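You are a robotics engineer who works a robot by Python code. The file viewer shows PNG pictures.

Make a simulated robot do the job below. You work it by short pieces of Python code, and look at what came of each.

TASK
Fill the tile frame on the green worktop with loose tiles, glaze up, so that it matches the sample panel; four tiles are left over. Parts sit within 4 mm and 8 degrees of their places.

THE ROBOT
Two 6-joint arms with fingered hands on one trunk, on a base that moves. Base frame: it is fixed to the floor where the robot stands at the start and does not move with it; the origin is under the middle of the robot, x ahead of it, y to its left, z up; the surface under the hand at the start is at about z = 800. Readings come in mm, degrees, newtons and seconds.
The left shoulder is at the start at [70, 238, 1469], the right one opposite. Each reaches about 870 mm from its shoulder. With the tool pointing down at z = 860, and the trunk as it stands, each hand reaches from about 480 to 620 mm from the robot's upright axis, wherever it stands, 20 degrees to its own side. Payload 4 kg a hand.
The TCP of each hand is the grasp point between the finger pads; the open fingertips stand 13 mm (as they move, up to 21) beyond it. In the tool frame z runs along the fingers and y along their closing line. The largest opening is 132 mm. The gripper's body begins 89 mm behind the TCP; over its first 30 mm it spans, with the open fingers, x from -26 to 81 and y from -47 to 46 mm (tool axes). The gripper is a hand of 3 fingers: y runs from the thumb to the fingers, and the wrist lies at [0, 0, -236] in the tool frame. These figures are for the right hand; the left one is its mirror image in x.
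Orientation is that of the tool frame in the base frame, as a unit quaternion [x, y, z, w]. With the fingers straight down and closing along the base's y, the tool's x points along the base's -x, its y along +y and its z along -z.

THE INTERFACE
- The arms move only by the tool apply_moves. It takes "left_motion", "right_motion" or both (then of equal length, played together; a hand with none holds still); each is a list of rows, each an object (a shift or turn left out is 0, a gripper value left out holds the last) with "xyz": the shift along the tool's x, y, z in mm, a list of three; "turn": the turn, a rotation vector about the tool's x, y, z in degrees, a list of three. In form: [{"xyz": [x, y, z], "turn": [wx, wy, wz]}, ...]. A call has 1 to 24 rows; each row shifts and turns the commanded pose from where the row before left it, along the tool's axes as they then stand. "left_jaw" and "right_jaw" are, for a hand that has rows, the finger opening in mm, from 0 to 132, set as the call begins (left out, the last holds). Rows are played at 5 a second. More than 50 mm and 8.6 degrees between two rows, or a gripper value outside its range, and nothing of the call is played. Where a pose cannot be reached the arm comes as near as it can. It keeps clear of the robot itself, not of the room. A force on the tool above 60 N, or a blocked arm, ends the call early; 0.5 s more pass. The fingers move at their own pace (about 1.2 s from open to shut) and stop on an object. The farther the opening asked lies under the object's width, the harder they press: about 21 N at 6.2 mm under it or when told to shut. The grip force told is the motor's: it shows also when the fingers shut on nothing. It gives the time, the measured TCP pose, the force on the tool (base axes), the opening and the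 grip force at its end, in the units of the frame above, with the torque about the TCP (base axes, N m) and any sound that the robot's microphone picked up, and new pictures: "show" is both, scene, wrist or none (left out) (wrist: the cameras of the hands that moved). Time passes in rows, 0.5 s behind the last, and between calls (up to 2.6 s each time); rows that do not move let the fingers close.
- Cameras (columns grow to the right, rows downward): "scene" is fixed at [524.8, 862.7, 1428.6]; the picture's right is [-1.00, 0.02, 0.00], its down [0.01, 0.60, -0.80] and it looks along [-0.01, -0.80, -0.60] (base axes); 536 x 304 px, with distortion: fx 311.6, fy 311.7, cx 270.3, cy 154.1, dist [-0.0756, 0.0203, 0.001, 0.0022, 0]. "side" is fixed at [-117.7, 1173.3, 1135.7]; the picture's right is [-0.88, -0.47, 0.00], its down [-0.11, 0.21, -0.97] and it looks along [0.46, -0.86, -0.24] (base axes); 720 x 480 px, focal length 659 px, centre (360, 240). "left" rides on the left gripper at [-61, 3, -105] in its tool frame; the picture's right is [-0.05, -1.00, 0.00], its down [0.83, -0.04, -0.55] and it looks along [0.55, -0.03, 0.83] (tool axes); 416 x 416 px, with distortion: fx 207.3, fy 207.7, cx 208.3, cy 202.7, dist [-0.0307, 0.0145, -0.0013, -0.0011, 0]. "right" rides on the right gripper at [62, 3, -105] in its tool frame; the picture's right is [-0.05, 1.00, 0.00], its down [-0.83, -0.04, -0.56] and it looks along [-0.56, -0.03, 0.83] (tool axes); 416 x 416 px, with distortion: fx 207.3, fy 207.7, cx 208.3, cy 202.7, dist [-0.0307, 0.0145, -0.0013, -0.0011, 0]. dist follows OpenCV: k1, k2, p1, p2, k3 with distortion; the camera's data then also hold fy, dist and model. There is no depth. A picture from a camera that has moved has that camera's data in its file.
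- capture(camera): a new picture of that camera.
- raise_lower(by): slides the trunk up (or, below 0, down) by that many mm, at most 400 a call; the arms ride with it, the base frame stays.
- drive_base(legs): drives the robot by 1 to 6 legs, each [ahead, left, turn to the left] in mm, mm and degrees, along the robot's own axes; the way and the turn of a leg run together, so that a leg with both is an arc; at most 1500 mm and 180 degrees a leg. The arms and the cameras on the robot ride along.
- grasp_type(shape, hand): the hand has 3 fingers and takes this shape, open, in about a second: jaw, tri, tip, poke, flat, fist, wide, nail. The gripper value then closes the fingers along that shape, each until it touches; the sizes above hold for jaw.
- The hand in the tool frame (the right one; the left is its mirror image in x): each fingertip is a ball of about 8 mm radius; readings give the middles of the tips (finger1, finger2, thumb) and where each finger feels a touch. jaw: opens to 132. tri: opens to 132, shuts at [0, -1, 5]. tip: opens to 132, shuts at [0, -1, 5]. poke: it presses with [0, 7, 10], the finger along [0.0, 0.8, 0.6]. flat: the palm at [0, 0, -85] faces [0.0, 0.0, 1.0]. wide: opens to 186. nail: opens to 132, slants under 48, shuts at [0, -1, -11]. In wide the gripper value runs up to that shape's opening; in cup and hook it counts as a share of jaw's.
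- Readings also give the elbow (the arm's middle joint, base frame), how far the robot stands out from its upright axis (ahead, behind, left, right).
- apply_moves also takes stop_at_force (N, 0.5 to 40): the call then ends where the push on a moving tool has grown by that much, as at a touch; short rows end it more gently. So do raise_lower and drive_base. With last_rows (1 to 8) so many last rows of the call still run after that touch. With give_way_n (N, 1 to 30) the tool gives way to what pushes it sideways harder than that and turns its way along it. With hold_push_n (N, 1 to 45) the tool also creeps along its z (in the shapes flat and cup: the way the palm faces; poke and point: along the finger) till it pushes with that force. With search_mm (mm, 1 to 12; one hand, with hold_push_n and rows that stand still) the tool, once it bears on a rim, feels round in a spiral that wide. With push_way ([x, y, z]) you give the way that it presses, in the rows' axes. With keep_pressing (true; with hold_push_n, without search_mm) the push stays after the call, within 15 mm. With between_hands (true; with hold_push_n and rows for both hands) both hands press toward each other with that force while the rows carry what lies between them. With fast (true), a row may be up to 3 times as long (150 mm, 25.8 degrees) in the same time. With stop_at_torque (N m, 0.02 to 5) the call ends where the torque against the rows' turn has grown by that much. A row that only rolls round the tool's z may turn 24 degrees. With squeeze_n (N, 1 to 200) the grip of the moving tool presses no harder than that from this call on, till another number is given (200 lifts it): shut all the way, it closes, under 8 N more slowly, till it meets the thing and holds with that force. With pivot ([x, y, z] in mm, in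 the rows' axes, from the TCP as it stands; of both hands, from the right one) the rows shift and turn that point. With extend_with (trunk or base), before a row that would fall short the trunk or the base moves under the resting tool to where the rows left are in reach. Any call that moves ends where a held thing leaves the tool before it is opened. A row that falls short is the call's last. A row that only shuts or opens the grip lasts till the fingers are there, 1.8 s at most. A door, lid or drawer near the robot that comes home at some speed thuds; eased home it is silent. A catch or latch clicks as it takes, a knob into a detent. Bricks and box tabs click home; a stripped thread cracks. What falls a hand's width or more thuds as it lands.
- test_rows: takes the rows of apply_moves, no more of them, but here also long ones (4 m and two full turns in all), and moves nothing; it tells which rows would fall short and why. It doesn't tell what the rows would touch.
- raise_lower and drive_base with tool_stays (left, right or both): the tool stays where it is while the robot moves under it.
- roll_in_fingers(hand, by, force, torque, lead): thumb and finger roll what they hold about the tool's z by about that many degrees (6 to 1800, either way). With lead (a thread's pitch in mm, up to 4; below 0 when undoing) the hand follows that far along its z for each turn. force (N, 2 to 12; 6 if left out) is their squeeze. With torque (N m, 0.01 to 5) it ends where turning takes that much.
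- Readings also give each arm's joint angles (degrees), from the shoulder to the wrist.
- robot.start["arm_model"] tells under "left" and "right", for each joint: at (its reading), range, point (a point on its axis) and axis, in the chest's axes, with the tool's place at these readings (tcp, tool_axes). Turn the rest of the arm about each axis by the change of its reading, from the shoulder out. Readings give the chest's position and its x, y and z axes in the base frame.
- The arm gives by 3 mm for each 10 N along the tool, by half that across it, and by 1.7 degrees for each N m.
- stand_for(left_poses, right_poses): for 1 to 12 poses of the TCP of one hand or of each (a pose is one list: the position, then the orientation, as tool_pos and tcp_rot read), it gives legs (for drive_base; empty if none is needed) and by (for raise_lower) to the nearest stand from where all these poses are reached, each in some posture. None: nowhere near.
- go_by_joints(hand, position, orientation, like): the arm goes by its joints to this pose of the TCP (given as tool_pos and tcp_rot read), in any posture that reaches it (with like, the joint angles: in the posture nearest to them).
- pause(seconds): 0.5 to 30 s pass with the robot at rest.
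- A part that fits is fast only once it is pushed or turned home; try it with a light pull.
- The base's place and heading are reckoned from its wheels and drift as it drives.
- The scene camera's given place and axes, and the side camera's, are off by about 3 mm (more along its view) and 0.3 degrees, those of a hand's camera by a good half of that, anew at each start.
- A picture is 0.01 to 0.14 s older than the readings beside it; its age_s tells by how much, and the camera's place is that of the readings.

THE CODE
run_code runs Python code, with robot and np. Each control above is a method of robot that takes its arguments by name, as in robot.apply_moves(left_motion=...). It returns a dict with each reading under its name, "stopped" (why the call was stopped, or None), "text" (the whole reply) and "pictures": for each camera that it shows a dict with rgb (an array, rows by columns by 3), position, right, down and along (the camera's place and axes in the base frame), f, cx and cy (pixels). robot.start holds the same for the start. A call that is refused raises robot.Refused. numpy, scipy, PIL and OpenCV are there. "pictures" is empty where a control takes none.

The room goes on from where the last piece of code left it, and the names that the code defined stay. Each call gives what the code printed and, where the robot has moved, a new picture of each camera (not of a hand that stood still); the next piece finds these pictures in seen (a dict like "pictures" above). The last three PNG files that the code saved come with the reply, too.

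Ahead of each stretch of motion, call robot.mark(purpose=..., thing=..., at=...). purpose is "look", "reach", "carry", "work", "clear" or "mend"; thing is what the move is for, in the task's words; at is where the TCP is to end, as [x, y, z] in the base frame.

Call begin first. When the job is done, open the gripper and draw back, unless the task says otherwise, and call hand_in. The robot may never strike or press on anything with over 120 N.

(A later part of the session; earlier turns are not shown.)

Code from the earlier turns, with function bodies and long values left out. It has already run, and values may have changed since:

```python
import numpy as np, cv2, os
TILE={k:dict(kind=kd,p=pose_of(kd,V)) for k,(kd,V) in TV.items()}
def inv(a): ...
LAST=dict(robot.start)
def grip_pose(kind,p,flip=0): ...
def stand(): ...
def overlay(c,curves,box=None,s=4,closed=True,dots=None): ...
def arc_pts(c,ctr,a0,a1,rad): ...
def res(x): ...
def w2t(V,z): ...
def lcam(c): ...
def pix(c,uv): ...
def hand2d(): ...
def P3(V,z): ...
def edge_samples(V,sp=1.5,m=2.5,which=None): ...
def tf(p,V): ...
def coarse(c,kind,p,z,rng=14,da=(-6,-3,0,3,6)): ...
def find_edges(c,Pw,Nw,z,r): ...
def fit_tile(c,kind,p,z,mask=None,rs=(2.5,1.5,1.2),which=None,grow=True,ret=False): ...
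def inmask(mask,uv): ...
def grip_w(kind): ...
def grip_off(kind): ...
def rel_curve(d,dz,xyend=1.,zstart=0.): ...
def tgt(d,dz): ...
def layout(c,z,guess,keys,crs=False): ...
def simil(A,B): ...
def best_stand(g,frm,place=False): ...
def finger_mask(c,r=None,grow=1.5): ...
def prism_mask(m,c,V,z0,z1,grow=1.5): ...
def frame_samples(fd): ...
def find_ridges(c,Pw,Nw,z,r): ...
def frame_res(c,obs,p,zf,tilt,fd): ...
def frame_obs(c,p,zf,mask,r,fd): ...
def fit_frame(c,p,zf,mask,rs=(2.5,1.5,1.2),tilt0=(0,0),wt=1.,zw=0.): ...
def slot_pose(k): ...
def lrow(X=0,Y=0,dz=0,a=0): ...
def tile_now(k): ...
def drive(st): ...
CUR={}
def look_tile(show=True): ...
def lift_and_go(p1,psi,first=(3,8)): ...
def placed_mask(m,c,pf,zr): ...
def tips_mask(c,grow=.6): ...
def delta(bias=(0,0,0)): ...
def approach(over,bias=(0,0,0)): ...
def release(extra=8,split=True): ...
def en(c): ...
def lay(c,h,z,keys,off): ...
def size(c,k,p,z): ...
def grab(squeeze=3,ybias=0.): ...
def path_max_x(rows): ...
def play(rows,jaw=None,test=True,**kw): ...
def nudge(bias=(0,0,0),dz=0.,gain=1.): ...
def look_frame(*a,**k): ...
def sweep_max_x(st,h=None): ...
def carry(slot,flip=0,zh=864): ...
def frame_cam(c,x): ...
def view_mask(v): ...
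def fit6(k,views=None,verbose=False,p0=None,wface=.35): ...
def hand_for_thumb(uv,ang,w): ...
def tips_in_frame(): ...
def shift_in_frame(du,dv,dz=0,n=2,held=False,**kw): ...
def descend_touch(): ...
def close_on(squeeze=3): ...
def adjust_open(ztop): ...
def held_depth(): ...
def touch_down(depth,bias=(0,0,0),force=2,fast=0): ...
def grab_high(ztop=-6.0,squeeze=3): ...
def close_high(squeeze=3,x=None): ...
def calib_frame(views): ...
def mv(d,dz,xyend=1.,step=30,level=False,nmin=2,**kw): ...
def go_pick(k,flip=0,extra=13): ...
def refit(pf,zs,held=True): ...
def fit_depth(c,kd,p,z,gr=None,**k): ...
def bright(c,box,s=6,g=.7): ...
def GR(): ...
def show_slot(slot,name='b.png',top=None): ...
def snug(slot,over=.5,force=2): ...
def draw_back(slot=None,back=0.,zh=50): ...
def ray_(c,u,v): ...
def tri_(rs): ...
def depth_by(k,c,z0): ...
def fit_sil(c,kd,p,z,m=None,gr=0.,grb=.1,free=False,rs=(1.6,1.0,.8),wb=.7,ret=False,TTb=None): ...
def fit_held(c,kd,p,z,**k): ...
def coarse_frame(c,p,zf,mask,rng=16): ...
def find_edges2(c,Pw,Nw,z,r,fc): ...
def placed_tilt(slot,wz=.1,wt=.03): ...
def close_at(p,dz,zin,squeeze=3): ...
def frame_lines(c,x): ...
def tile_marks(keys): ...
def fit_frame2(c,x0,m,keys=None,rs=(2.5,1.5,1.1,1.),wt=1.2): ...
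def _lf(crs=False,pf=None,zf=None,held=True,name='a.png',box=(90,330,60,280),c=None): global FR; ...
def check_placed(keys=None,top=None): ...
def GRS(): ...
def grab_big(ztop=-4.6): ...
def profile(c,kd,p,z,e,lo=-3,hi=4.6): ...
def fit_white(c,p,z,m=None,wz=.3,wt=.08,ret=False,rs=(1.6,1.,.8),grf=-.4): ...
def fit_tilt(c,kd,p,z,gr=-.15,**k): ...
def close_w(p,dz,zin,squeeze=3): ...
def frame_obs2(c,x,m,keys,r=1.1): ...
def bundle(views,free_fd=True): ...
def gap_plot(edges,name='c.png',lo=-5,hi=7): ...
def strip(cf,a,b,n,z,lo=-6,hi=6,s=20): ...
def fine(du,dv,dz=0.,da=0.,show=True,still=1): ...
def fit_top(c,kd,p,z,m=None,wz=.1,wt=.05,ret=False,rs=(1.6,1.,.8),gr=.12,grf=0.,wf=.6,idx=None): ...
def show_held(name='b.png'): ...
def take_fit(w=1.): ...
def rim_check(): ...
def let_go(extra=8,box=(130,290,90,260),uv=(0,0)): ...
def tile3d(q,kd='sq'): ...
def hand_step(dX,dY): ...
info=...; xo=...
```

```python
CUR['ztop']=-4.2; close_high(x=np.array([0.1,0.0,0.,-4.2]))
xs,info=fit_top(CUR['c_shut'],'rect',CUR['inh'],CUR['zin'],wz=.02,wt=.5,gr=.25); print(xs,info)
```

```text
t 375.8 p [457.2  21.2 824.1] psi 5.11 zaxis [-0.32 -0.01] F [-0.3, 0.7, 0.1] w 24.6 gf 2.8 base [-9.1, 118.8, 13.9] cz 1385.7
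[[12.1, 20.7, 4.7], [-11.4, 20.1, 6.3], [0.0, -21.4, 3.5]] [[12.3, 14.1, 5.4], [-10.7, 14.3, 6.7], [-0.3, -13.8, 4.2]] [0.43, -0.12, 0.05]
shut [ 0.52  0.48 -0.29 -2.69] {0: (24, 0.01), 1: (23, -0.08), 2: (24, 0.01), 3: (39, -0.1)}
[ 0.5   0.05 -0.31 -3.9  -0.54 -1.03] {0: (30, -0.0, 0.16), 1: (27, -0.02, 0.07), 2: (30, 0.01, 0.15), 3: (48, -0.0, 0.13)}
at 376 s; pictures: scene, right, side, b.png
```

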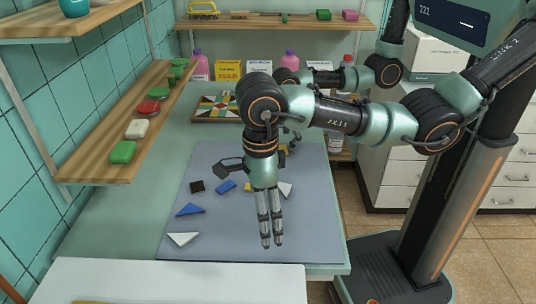

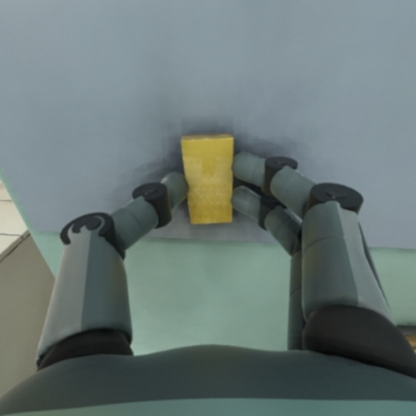

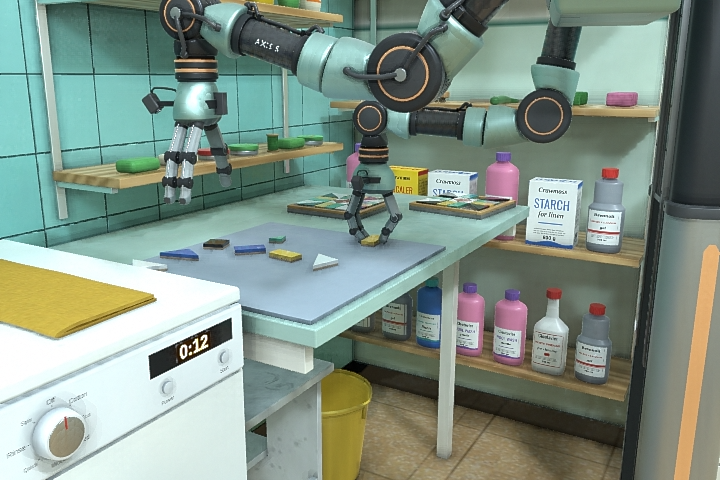

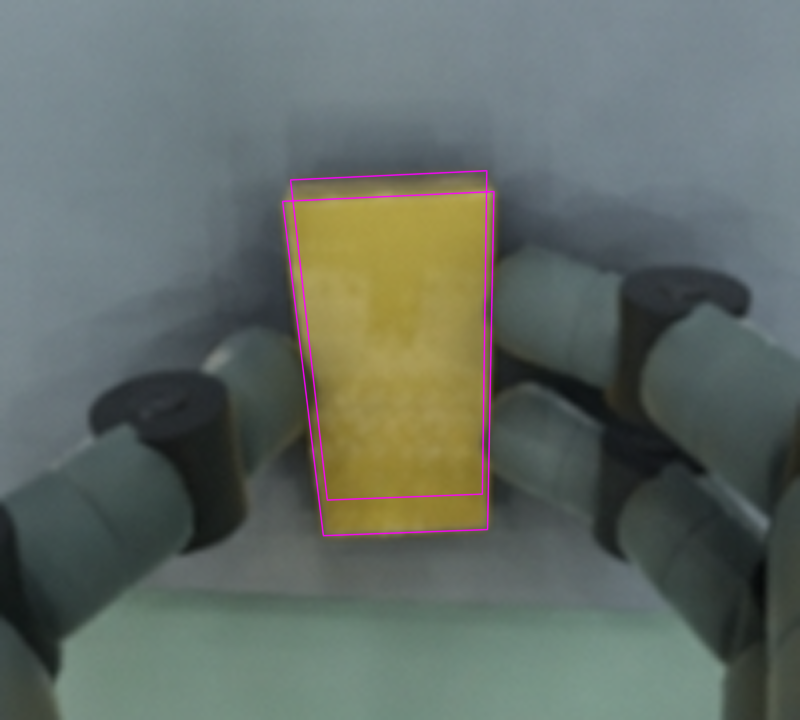

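```python
CUR['inh']=np.array([0.5,-0.05,-0.3]); CUR['zin']=-4.2
carry('Y3',0)
for nm in ('c_air','c'):
    for wz,wt in ((.02,.5),(1,1)):
        print(nm,wz,fit_top(CUR[nm],'rect',CUR['inh'],-4.4,wz=wz,wt=wt,gr=.25))
fit6('Y1');fit6('W0')
```

```text
stand [-6.8 90.   0. ] goal [ 417.3 -508.4   -7.9] arm first True
t 379.7 p [ 553.8 -365.4  863.4] psi 6.00 zaxis [0.16 0.01] F [0.2, 0.1, -0.4] w 24.6 gf 2.8 base [-9.1, 118.8, 13.9] cz 1385.1
[[12.2, 15.1, 5.1], [-10.5, 14.6, 6.4], [-0.1, -14.5, 4.1]]
t 381.1 p [ 415.  -515.4  864.5] psi -8.35 zaxis [0.25 0.06] F [0.0, 0.6, -0.6] w 24.6 gf 2.7 base [-10.3, 90.0, 0.0] cz 1384.2
coarse shift [ 1. -1.  0.]
frame [ 16.74  66.64   0.14 -47.93  -0.09   0.07] [(1, 0.01), (34, 0.09), (91, 0.1), (251, 0.18)] rib z 816.6
held [ 0.51 -0.15  0.14] {'grow': np.float64(-0.01), 'n': 70, 'edge': {0: -0.01, 1: 0.08, 2: -0.06, 3: 0.04}, 'rms': 0.12} was [ 0.5  -0.05 -0.3 ] | off goal [-2.34 -6.42 -0.44] bottom over ribs 33.7
held [ 0.53 -0.14 -0.13 -4.15 -1.    0.57] {0: (29, -0.0, 0.12), 1: (27, -0.0, 0.09), 2: (30, 0.0, 0.27), 3: (46, 0.0, 0.28)} -> foot [ 0.36 -0.04 -0.13]
foot off goal [-2.48 -6.41 -0.27]
c_air 0.02 (array([ 0.4 , -0.98, -0.21, -5.6 , -0.41, -0.89]), {0: (28, 0.01, 0.31), 1: (29, -0.09, 0.2), 2: (30, 0.01, 0.16), 3: (45, 0.0, 0.18)})
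c_air 1 (array([ 0.5 , -0.53, -0.43, -4.57, -0.08, -0.13]), {0: (28, -0.01, 0.35), 1: (26, -0.11, 0.23), 2: (30, 0.01, 0.14), 3: (44, -0.01, 0.16)})
c 0.02 (array([ 0.47, -0.5 , -0.2 , -5.05, -0.52, -0.02]), {0: (29, 0.01, 0.14), 1: (27, -0.02, 0.09), 2: (30, -0.0, 0.27), 3: (48, -0.01, 0.3)})
c 1 (array([ 0.45, -0.34, -0.27, -4.7 , -0.15,  0.12]), {0: (28, -0.0, 0.16), 1: (27, -0.06, 0.07), 2: (30, 0.0, 0.26), 3: (47, -0.01, 0.28)})
Y1 pose [14.31 60.43 -1.03] dz 0.3 tilt [-0.7 -0.5] grow 0.01 corners [(0, 32, 0.7), (28, 32, 0.3), (29, 89, -0.1), (1, 89, 0.2)] views 2
W0 pose [ 69.74  49.98 -45.89] dz -0.3 tilt [-0.3  0. ] grow 0.07 corners [(32, 32, -0.1), (88, 31, -0.4), (89, 87, -0.4)] views 16
at 381 s; pictures: scene, right, left, side, a.png, b.png
```

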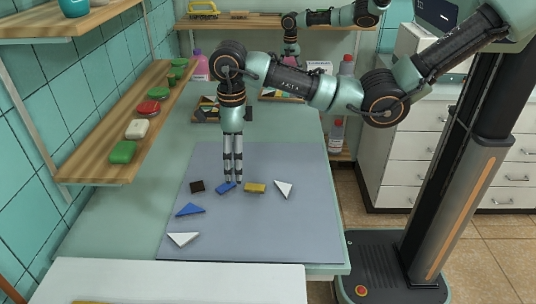

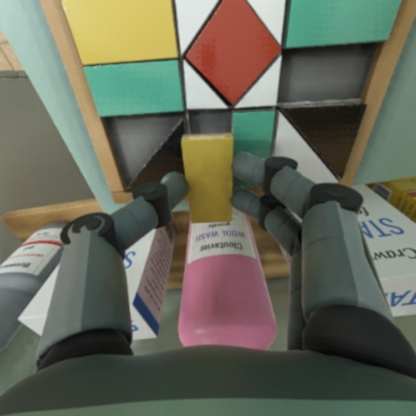

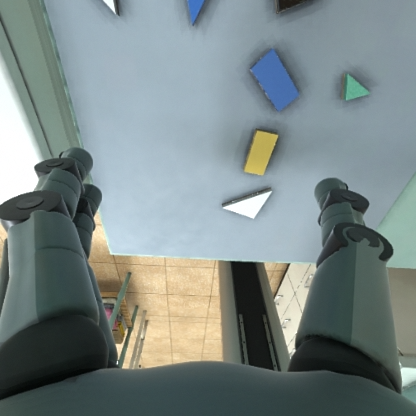

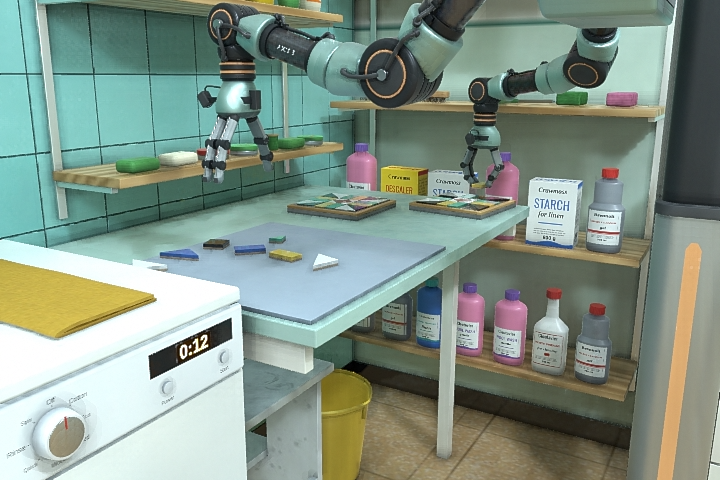

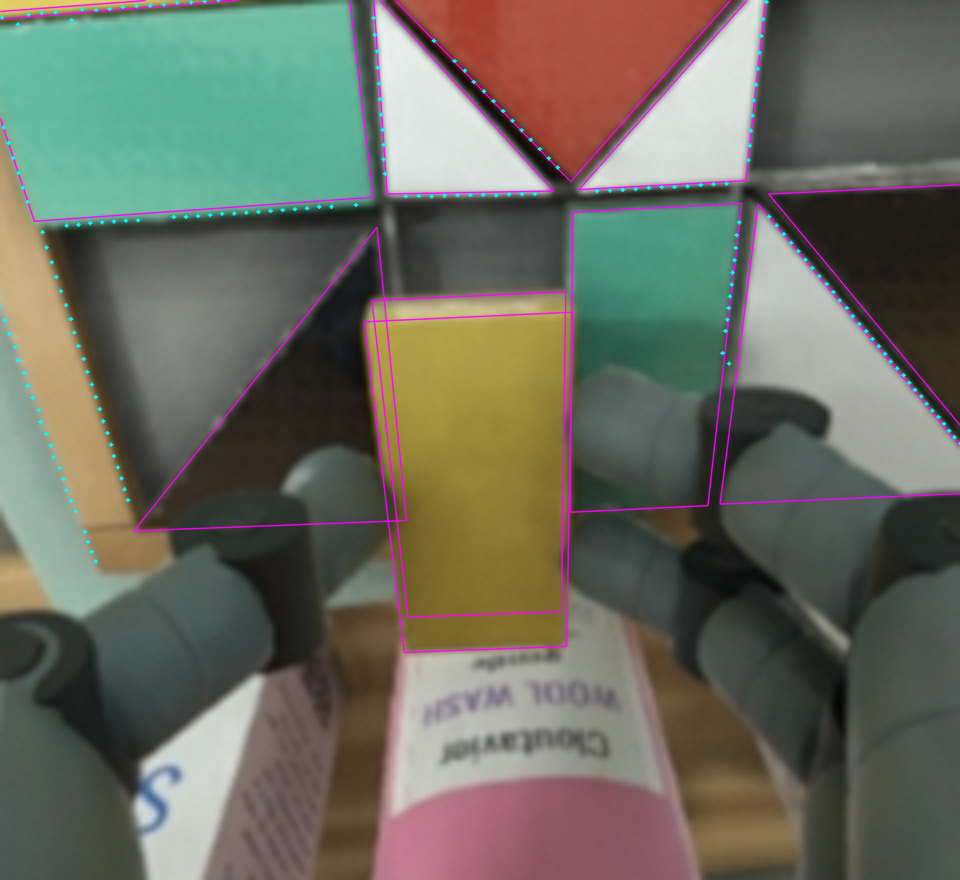

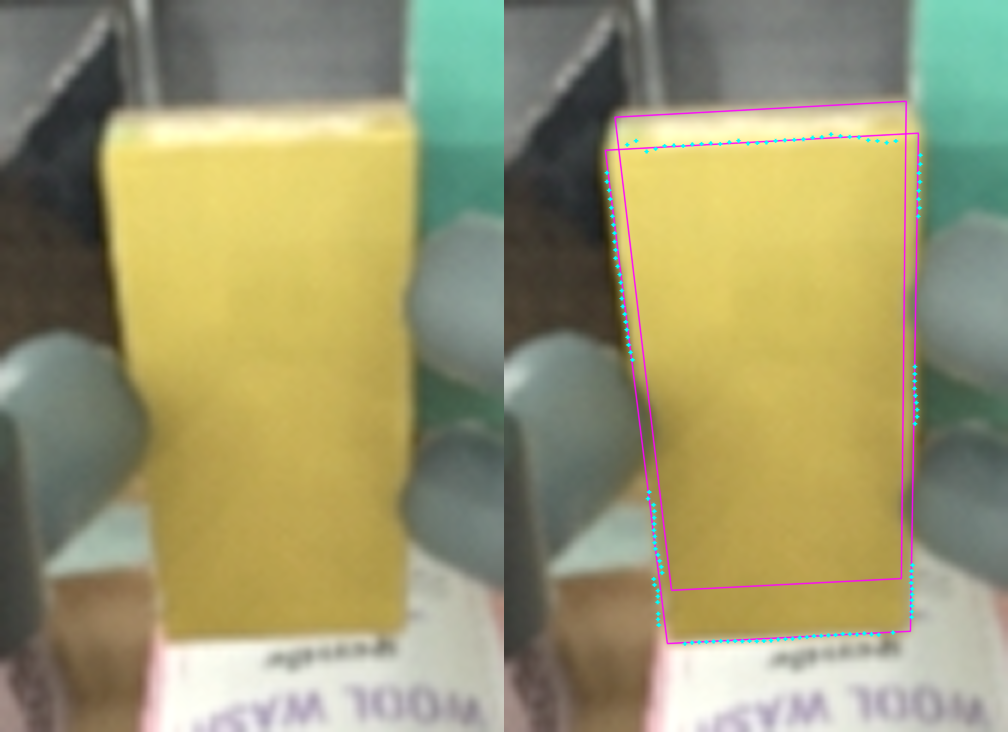

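```python
CUR['inh']=np.array([0.47,-0.2,-0.3]); CUR['zin']=-4.4
CUR['goal']=np.array([-14.3,-60.2,0.2])
approach(9.0)
```

```text
t 383.0 p [ 416.8 -511.1  839.2] psi -7.70 zaxis [0.01 0.16] F [0.0, 0.0, -0.1] w 25.2 gf 2.9 base [-10.3, 89.9, 0.0] cz 1386.4
frame [ 15.45  62.09  -0.36 -23.63  -0.27   0.06] [(31, 0.11), (82, 0.1), (189, 0.19)] rib z 815.6
held [-0.11 -0.45 -1.22] {'grow': np.float64(0.64), 'n': 50, 'edge': {0: 0.11, 1: -0.15, 2: 0.04, 3: -0.01}, 'rms': 0.24} was [ 0.47 -0.2  -0.3 ] | off goal [-0.29 -2.18 -0.14] bottom over ribs 9.2
held [-0.46  0.01 -0.61 -4.21  0.11 -2.11] {0: (21, 0.02, 0.24), 1: (31, 0.08, 0.19), 2: (25, -0.04, 0.31), 3: (32, 0.07, 0.27)} -> foot [-0.44 -0.36 -0.61]
foot off goal [-1.2  -2.35 -0.45]
at 383 s; pictures: scene, right, side, a.png, b.png
```

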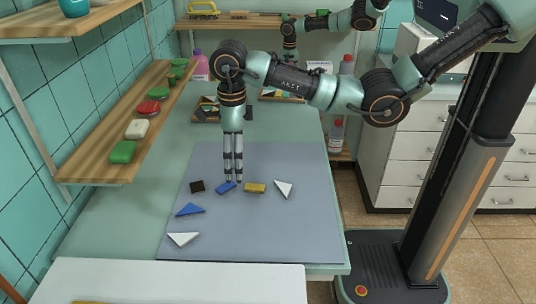

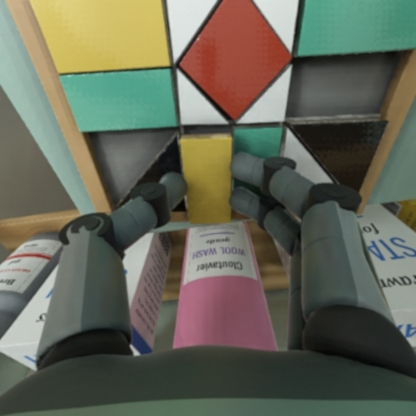

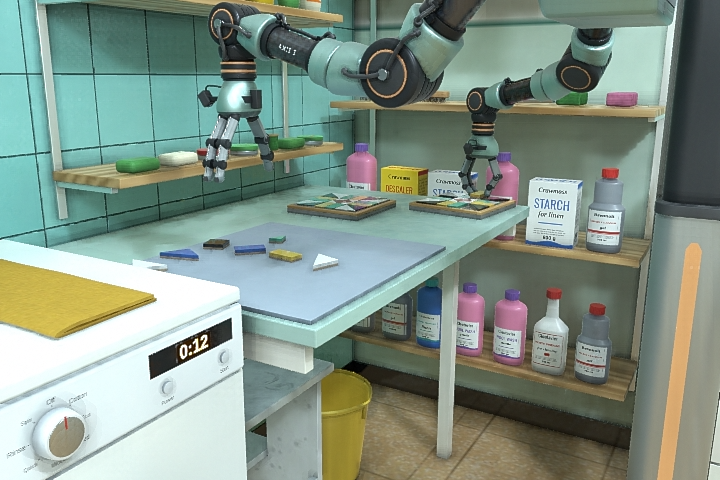

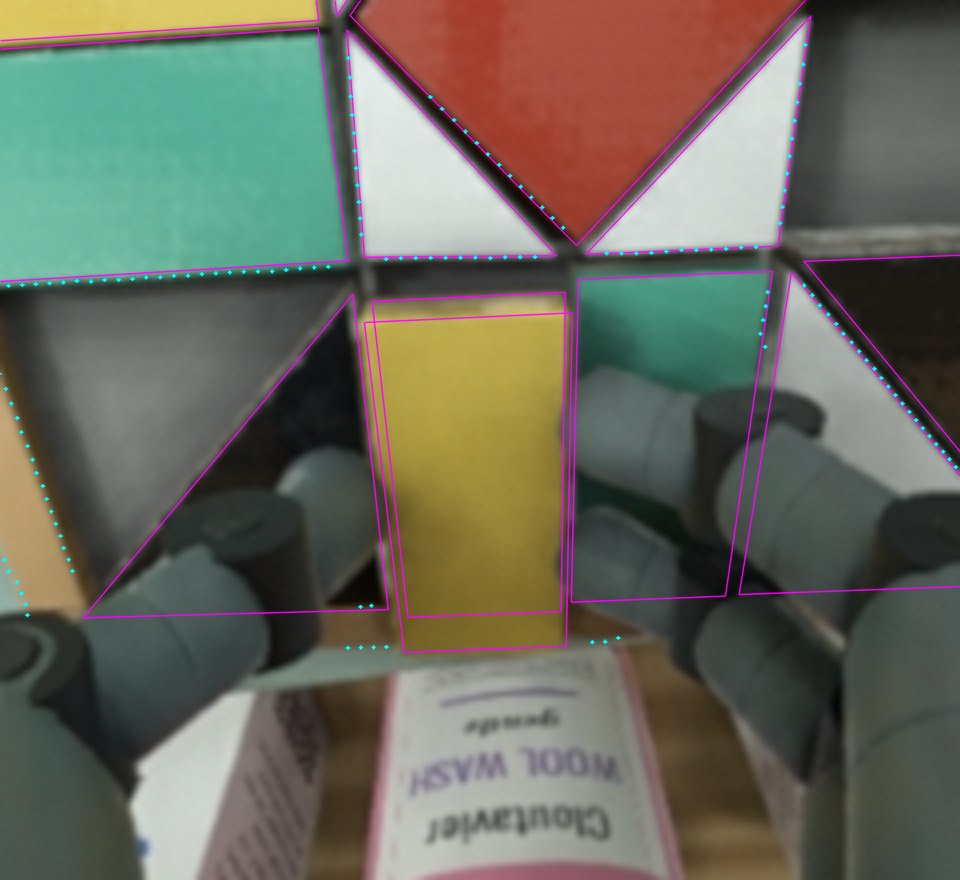

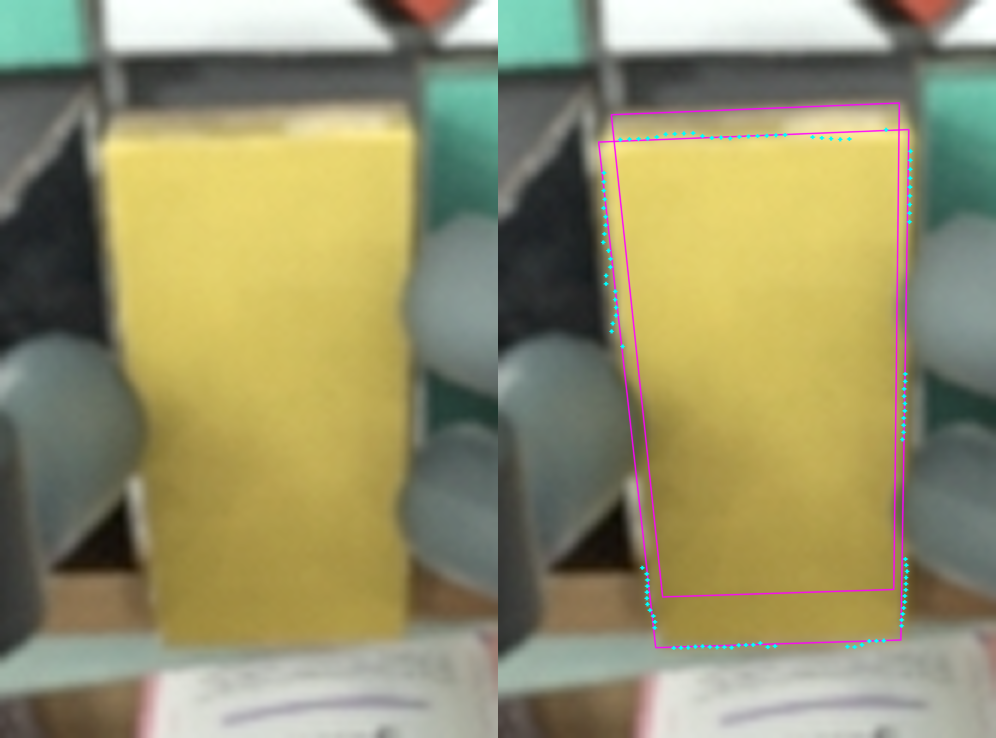

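```python
CUR['inh']=np.array([-0.35,-0.2,-0.4])
fine(0.9,1.9,-0.5,0)
```

```text
t 383.7 p [ 416.7 -511.   837.5] psi -7.70 zaxis [0.1  0.24] F [0.2, 0.3, -1.6] w 25.3 gf 3.0 base [-10.3, 89.9, 0.0] cz 1386.4
frame [ 15.38  61.02  -0.32 -21.84  -0.23   0.07] [(31, 0.1), (79, 0.11), (187, 0.19)] rib z 815.7
held [-0.1  -0.59 -1.25] {'grow': np.float64(0.55), 'n': 61, 'edge': {0: 0.1, 1: -0.61, 2: 0.19, 3: -0.06}, 'rms': 0.18} was [-0.35 -0.2  -0.4 ] | off goal [-1.08 -1.1  -0.28] bottom over ribs 7.4
asked [ 0.9  1.9 -0.5  0. ] got [ 0.03  1.08 -1.79 -0.04] joints [ 0.1 -0.2  0.  -0.3 -0.2  0.2  0. ]
held [-0.31  0.02 -0.44 -4.15  0.28 -2.33] {0: (30, -0.01, 0.19), 1: (30, 0.03, 0.1), 2: (22, 0.01, 0.19), 3: (42, 0.07, 0.19)} -> foot [-0.26 -0.39 -0.44]
foot off goal [-0.99 -1.29 -0.32]
at 384 s; pictures: scene, side, a.png, b.png
```

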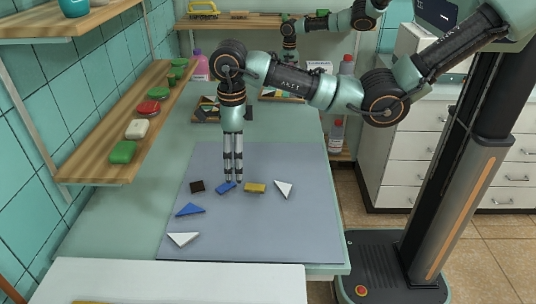

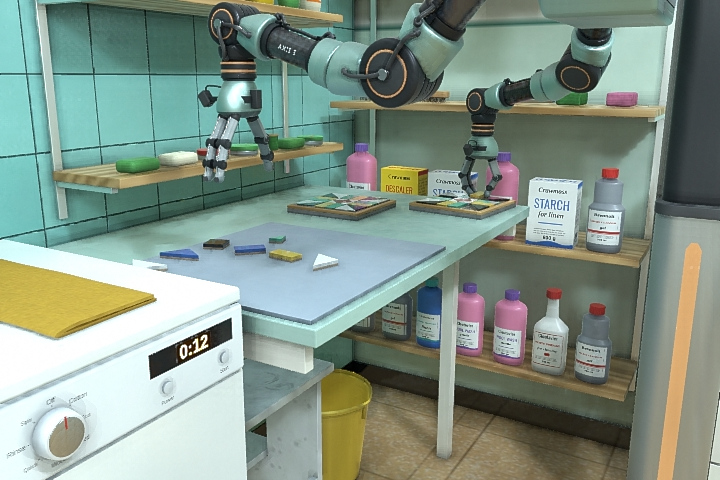

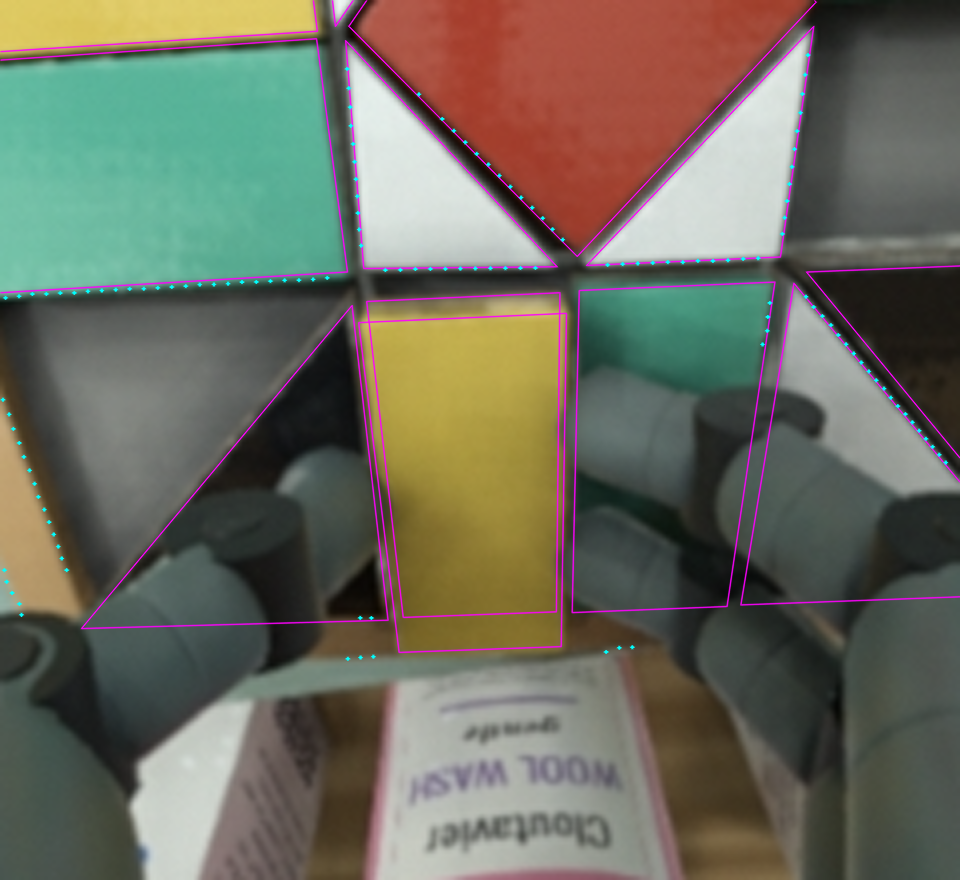

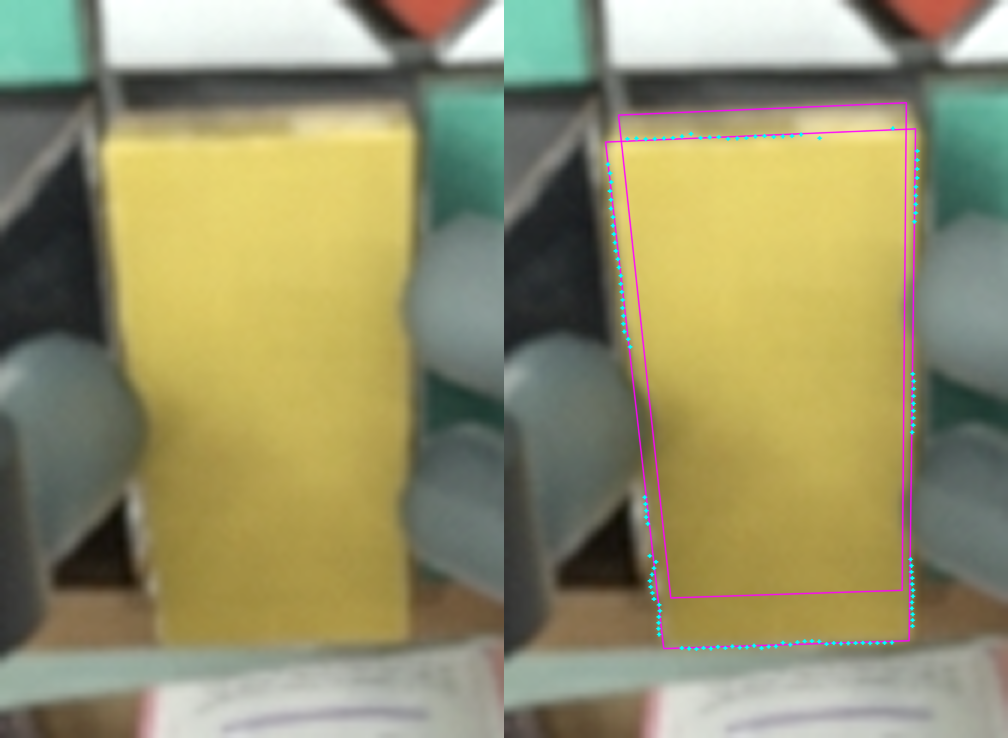

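```python
fine(0.7,0.75,0.3,0.2)
```

```text
t 384.3 p [ 418.9 -509.9  837.8] psi -7.22 zaxis [0.1  0.24] F [0.2, -0.5, -1.1] w 25.3 gf 3.2 base [-10.3, 89.9, 0.0] cz 1386.4
frame [ 14.61  59.66  -0.73 -22.25  -0.27   0.01] [(32, 0.1), (80, 0.1), (188, 0.19)] rib z 815.6
held [-0.13 -0.39 -1.17] {'grow': np.float64(0.58), 'n': 60, 'edge': {0: 0.17, 1: -0.21, 2: 0.12, 3: -0.01}, 'rms': 0.19} was [-0.35 -0.2  -0.4 ] | off goal [0.11 0.15 0.13] bottom over ribs 7.8
asked [0.7  0.75 0.3  0.2 ] got [1.19 1.26 0.41 0.41] joints [ 0.3 -0.2  0.  -0.1 -0.3 -0.2 -0.4]
held [-0.22  0.26 -0.36 -3.81 -0.23 -2.2 ] {0: (19, 0.01, 0.18), 1: (29, 0.11, 0.1), 2: (23, 0.07, 0.22), 3: (39, 0.09, 0.12)} -> foot [-0.26 -0.12 -0.36]
foot off goal [0.2  0.23 0.17]
at 384 s; pictures: scene, side, a.png, b.png
```

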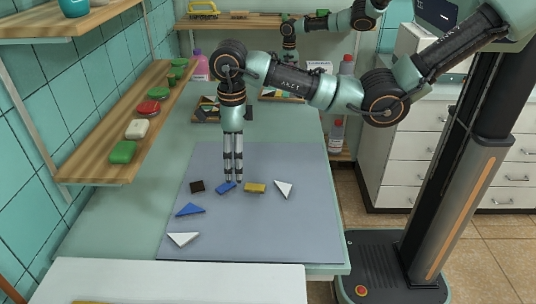

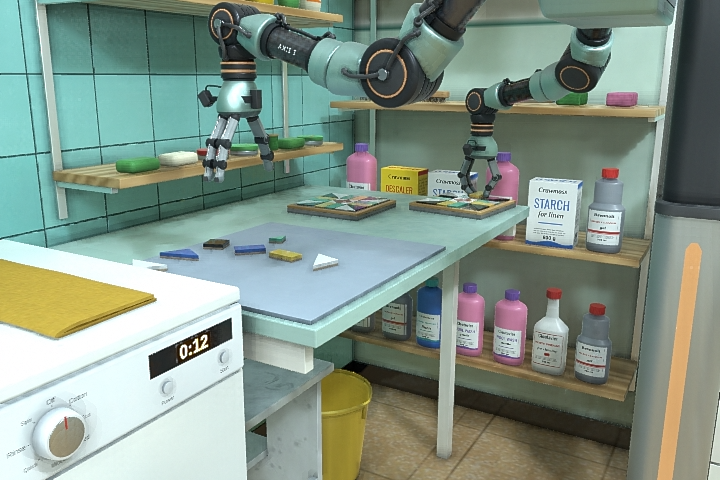

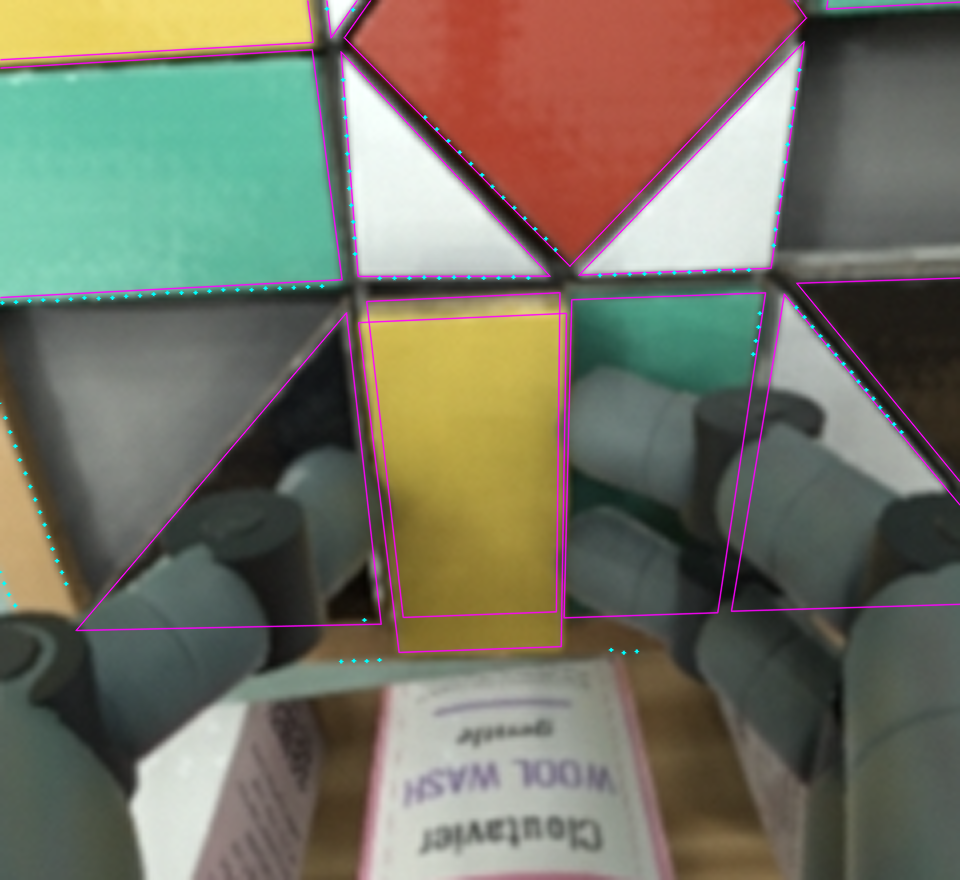

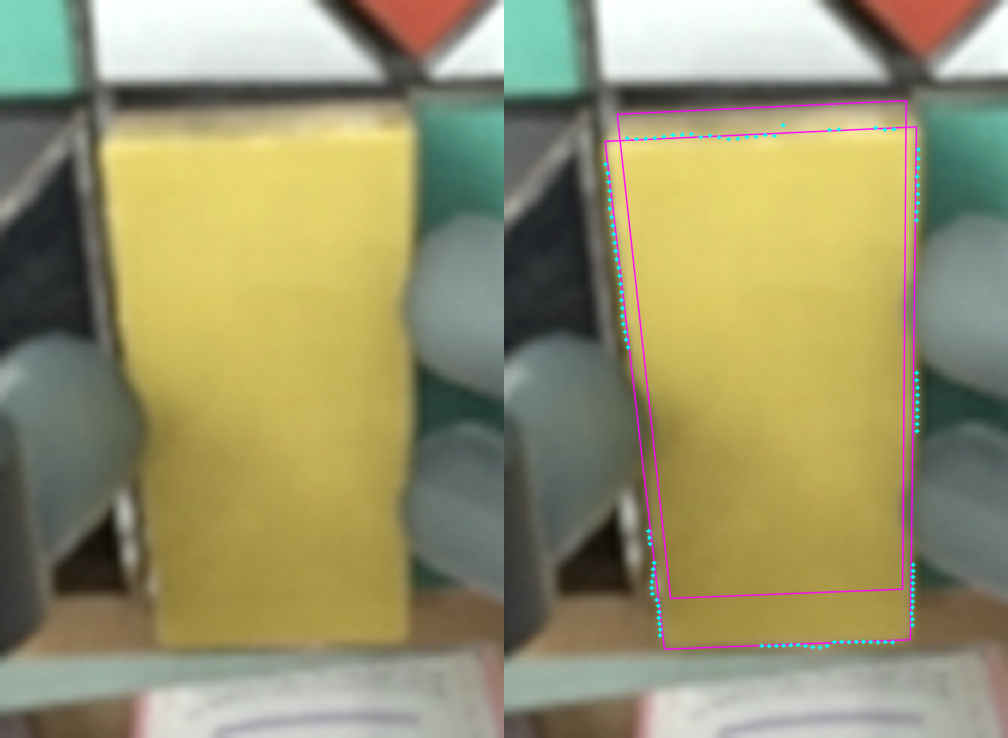

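```python
let_go(8)
```

```text
t 385.3 p [ 418.9 -510.1  837.9] psi -7.22 zaxis [0.1  0.24] F [0.6, -0.5, 1.0] w 31.8 gf 0.0 base [-10.3, 89.9, 0.0] cz 1386.4
None []
frame [ 14.79  59.65  -0.81 -22.37  -0.34   0.02] [(32, 0.08), (93, 0.1), (167, 0.2)] rib z 815.5
hand moved [-0.11 -0.01  0.08] before [-14.19 -60.05   0.33]
Y3 [-14.1  -59.9    0.83] off [-0.04  0.32  0.83] {'grow': np.float64(-0.02), 'n': 101, 'edge': {0: 0.15, 1: 0.0, 2: 0.12, 3: -0.08}, 'rms': 0.1}
at 385 s; pictures: scene, right, side, a.png, b.png
```

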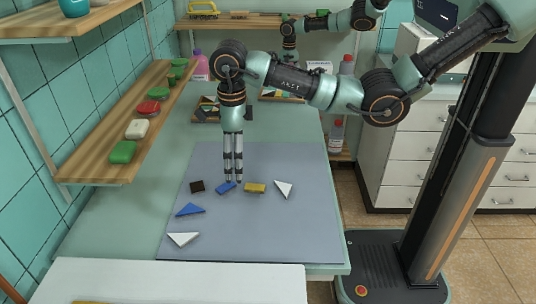

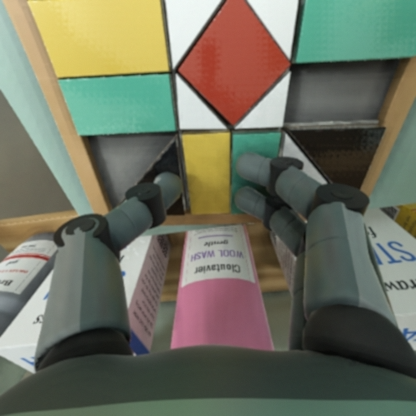

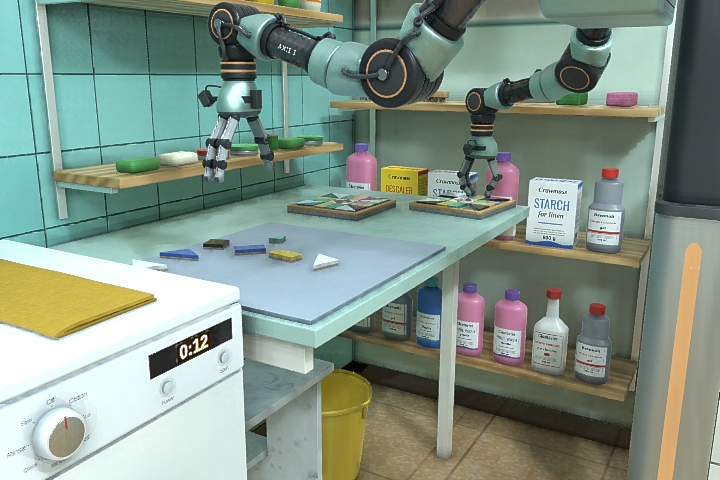

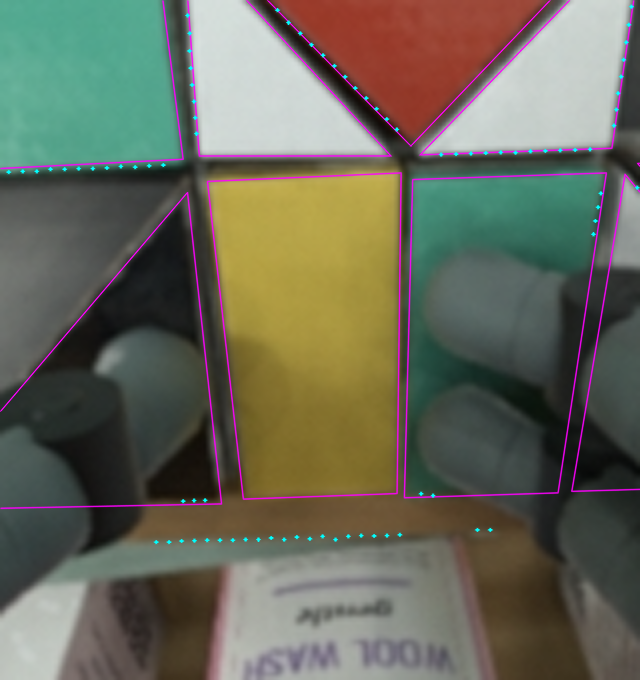

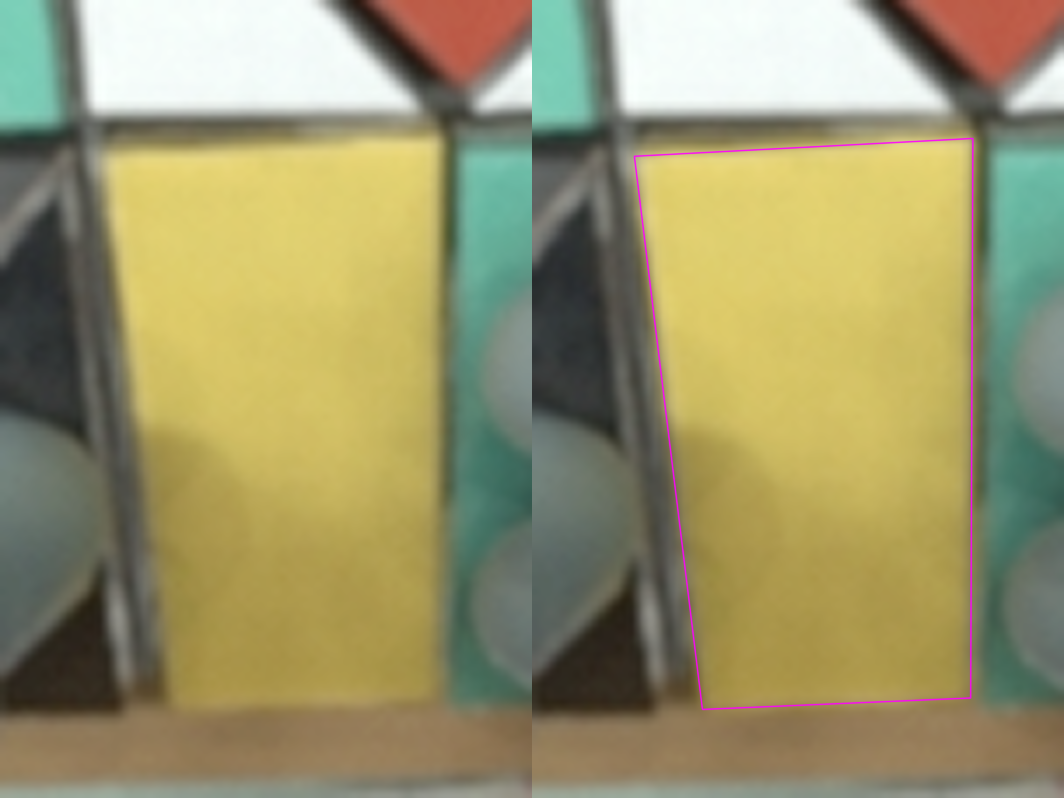

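```python
draw_back()
for k in ('w4','y2','w2'):
    g=grip_pose(TILE[k]['kind'],tile_now(k),0); print(k,g.round(1),best_stand(g,stand()))
print(LAST['text'])
```

```text
t 386.5 p [ 416.9 -522.5  866.1] psi -7.22 zaxis [0.26 0.23] F [0.6, 0.2, 0.0] w 32.0 gf 0.0 base [-10.3, 89.9, 0.0] cz 1386.4
frame [ 15.04  72.18  -0.84 -50.8   -0.33  -0.01] [(34, 0.1), (110, 0.1), (226, 0.21)] rib z 815.3
Y3 [-14.01 -59.82   0.73] off [0.06 0.41 0.73] {'grow': np.float64(0.05), 'n': 102, 'edge': {0: 0.21, 1: -0.0, 2: 0.19, 3: -0.1}, 'rms': 0.1}
Y3 pose [-14.02 -59.74   0.81] dz -0.0 tilt [-0.5 -0.4] grow -0.04 corners [(-28, -88, 0.3), (0, -88, 0.1), (-1, -31, -0.4), (-28, -32, -0.1)] views 2
w4 [726.1 383.3  91.5] [ 50. 260.  46.]
y2 [550.2 202.7  81.3] [ -7.5 160.   28. ]
w2 [ 462.8  204.8 -154.1] [-7.5 88.6 54. ]
clock: 386.5
left_tool_pos: [582.4, 274.8, 980.3]
left_tcp_rot: [0.002, 1.0, 0.0, -0.001]
left_contact_force: [0.1, 0.5, -0.3]
left_moment: [0.01, 0.01, 0.0]
left_gripper_width: 132.1
left_gripper_force: 0.0
left_shape: jaw
left_fingertips: [[-12.5, 73.6, 5.4], [11.7, 74.0, 4.7], [0.0, -74.8, 3.6]]
left_joint angles: [36.0, -6.5, 0.0, 72.7, -5.6, -108.7, 92.0]
left_elbow: [270.1, 290.2, 1145.6]
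right_tool_pos: [416.9, -522.5, 866.1]
right_tcp_rot: [0.75, 0.661, 0.003, 0.0]
right_contact_force: [0.6, 0.2, 0.0]
right_moment: [-0.01, 0.01, 0.03]
right_gripper_width: 32.0
right_gripper_force: 0.0
right_shape: jaw
right_fingertips: [[12.0, 24.3, 6.1], [-11.9, 24.4, 5.3], [-0.4, -24.7, 4.3]]
right_joint angles: [13.7, 46.3, 0.0, 57.4, 45.7, -80.5, -16.3]
right_elbow: [137.5, -378.7, 1177.0]
right joints allow a turn about the tool's z of: [180.0, -150.0]
trunk travel left (down, up): [-831.0, 109.0]
robot x, y, heading: [-10.3, 89.9, 0.0]
stands out: [680.0, 264.0, 297.0, 661.0]
chest position: [-7.5, 88.6, 1386.4]
chest axes: [[1.0, -0.0033, -0.0026], [0.0033, 1.0, 0.0013], [0.0026, -0.0013, 1.0]]
at 387 s; pictures: scene, right, side, a.png, b.png
```

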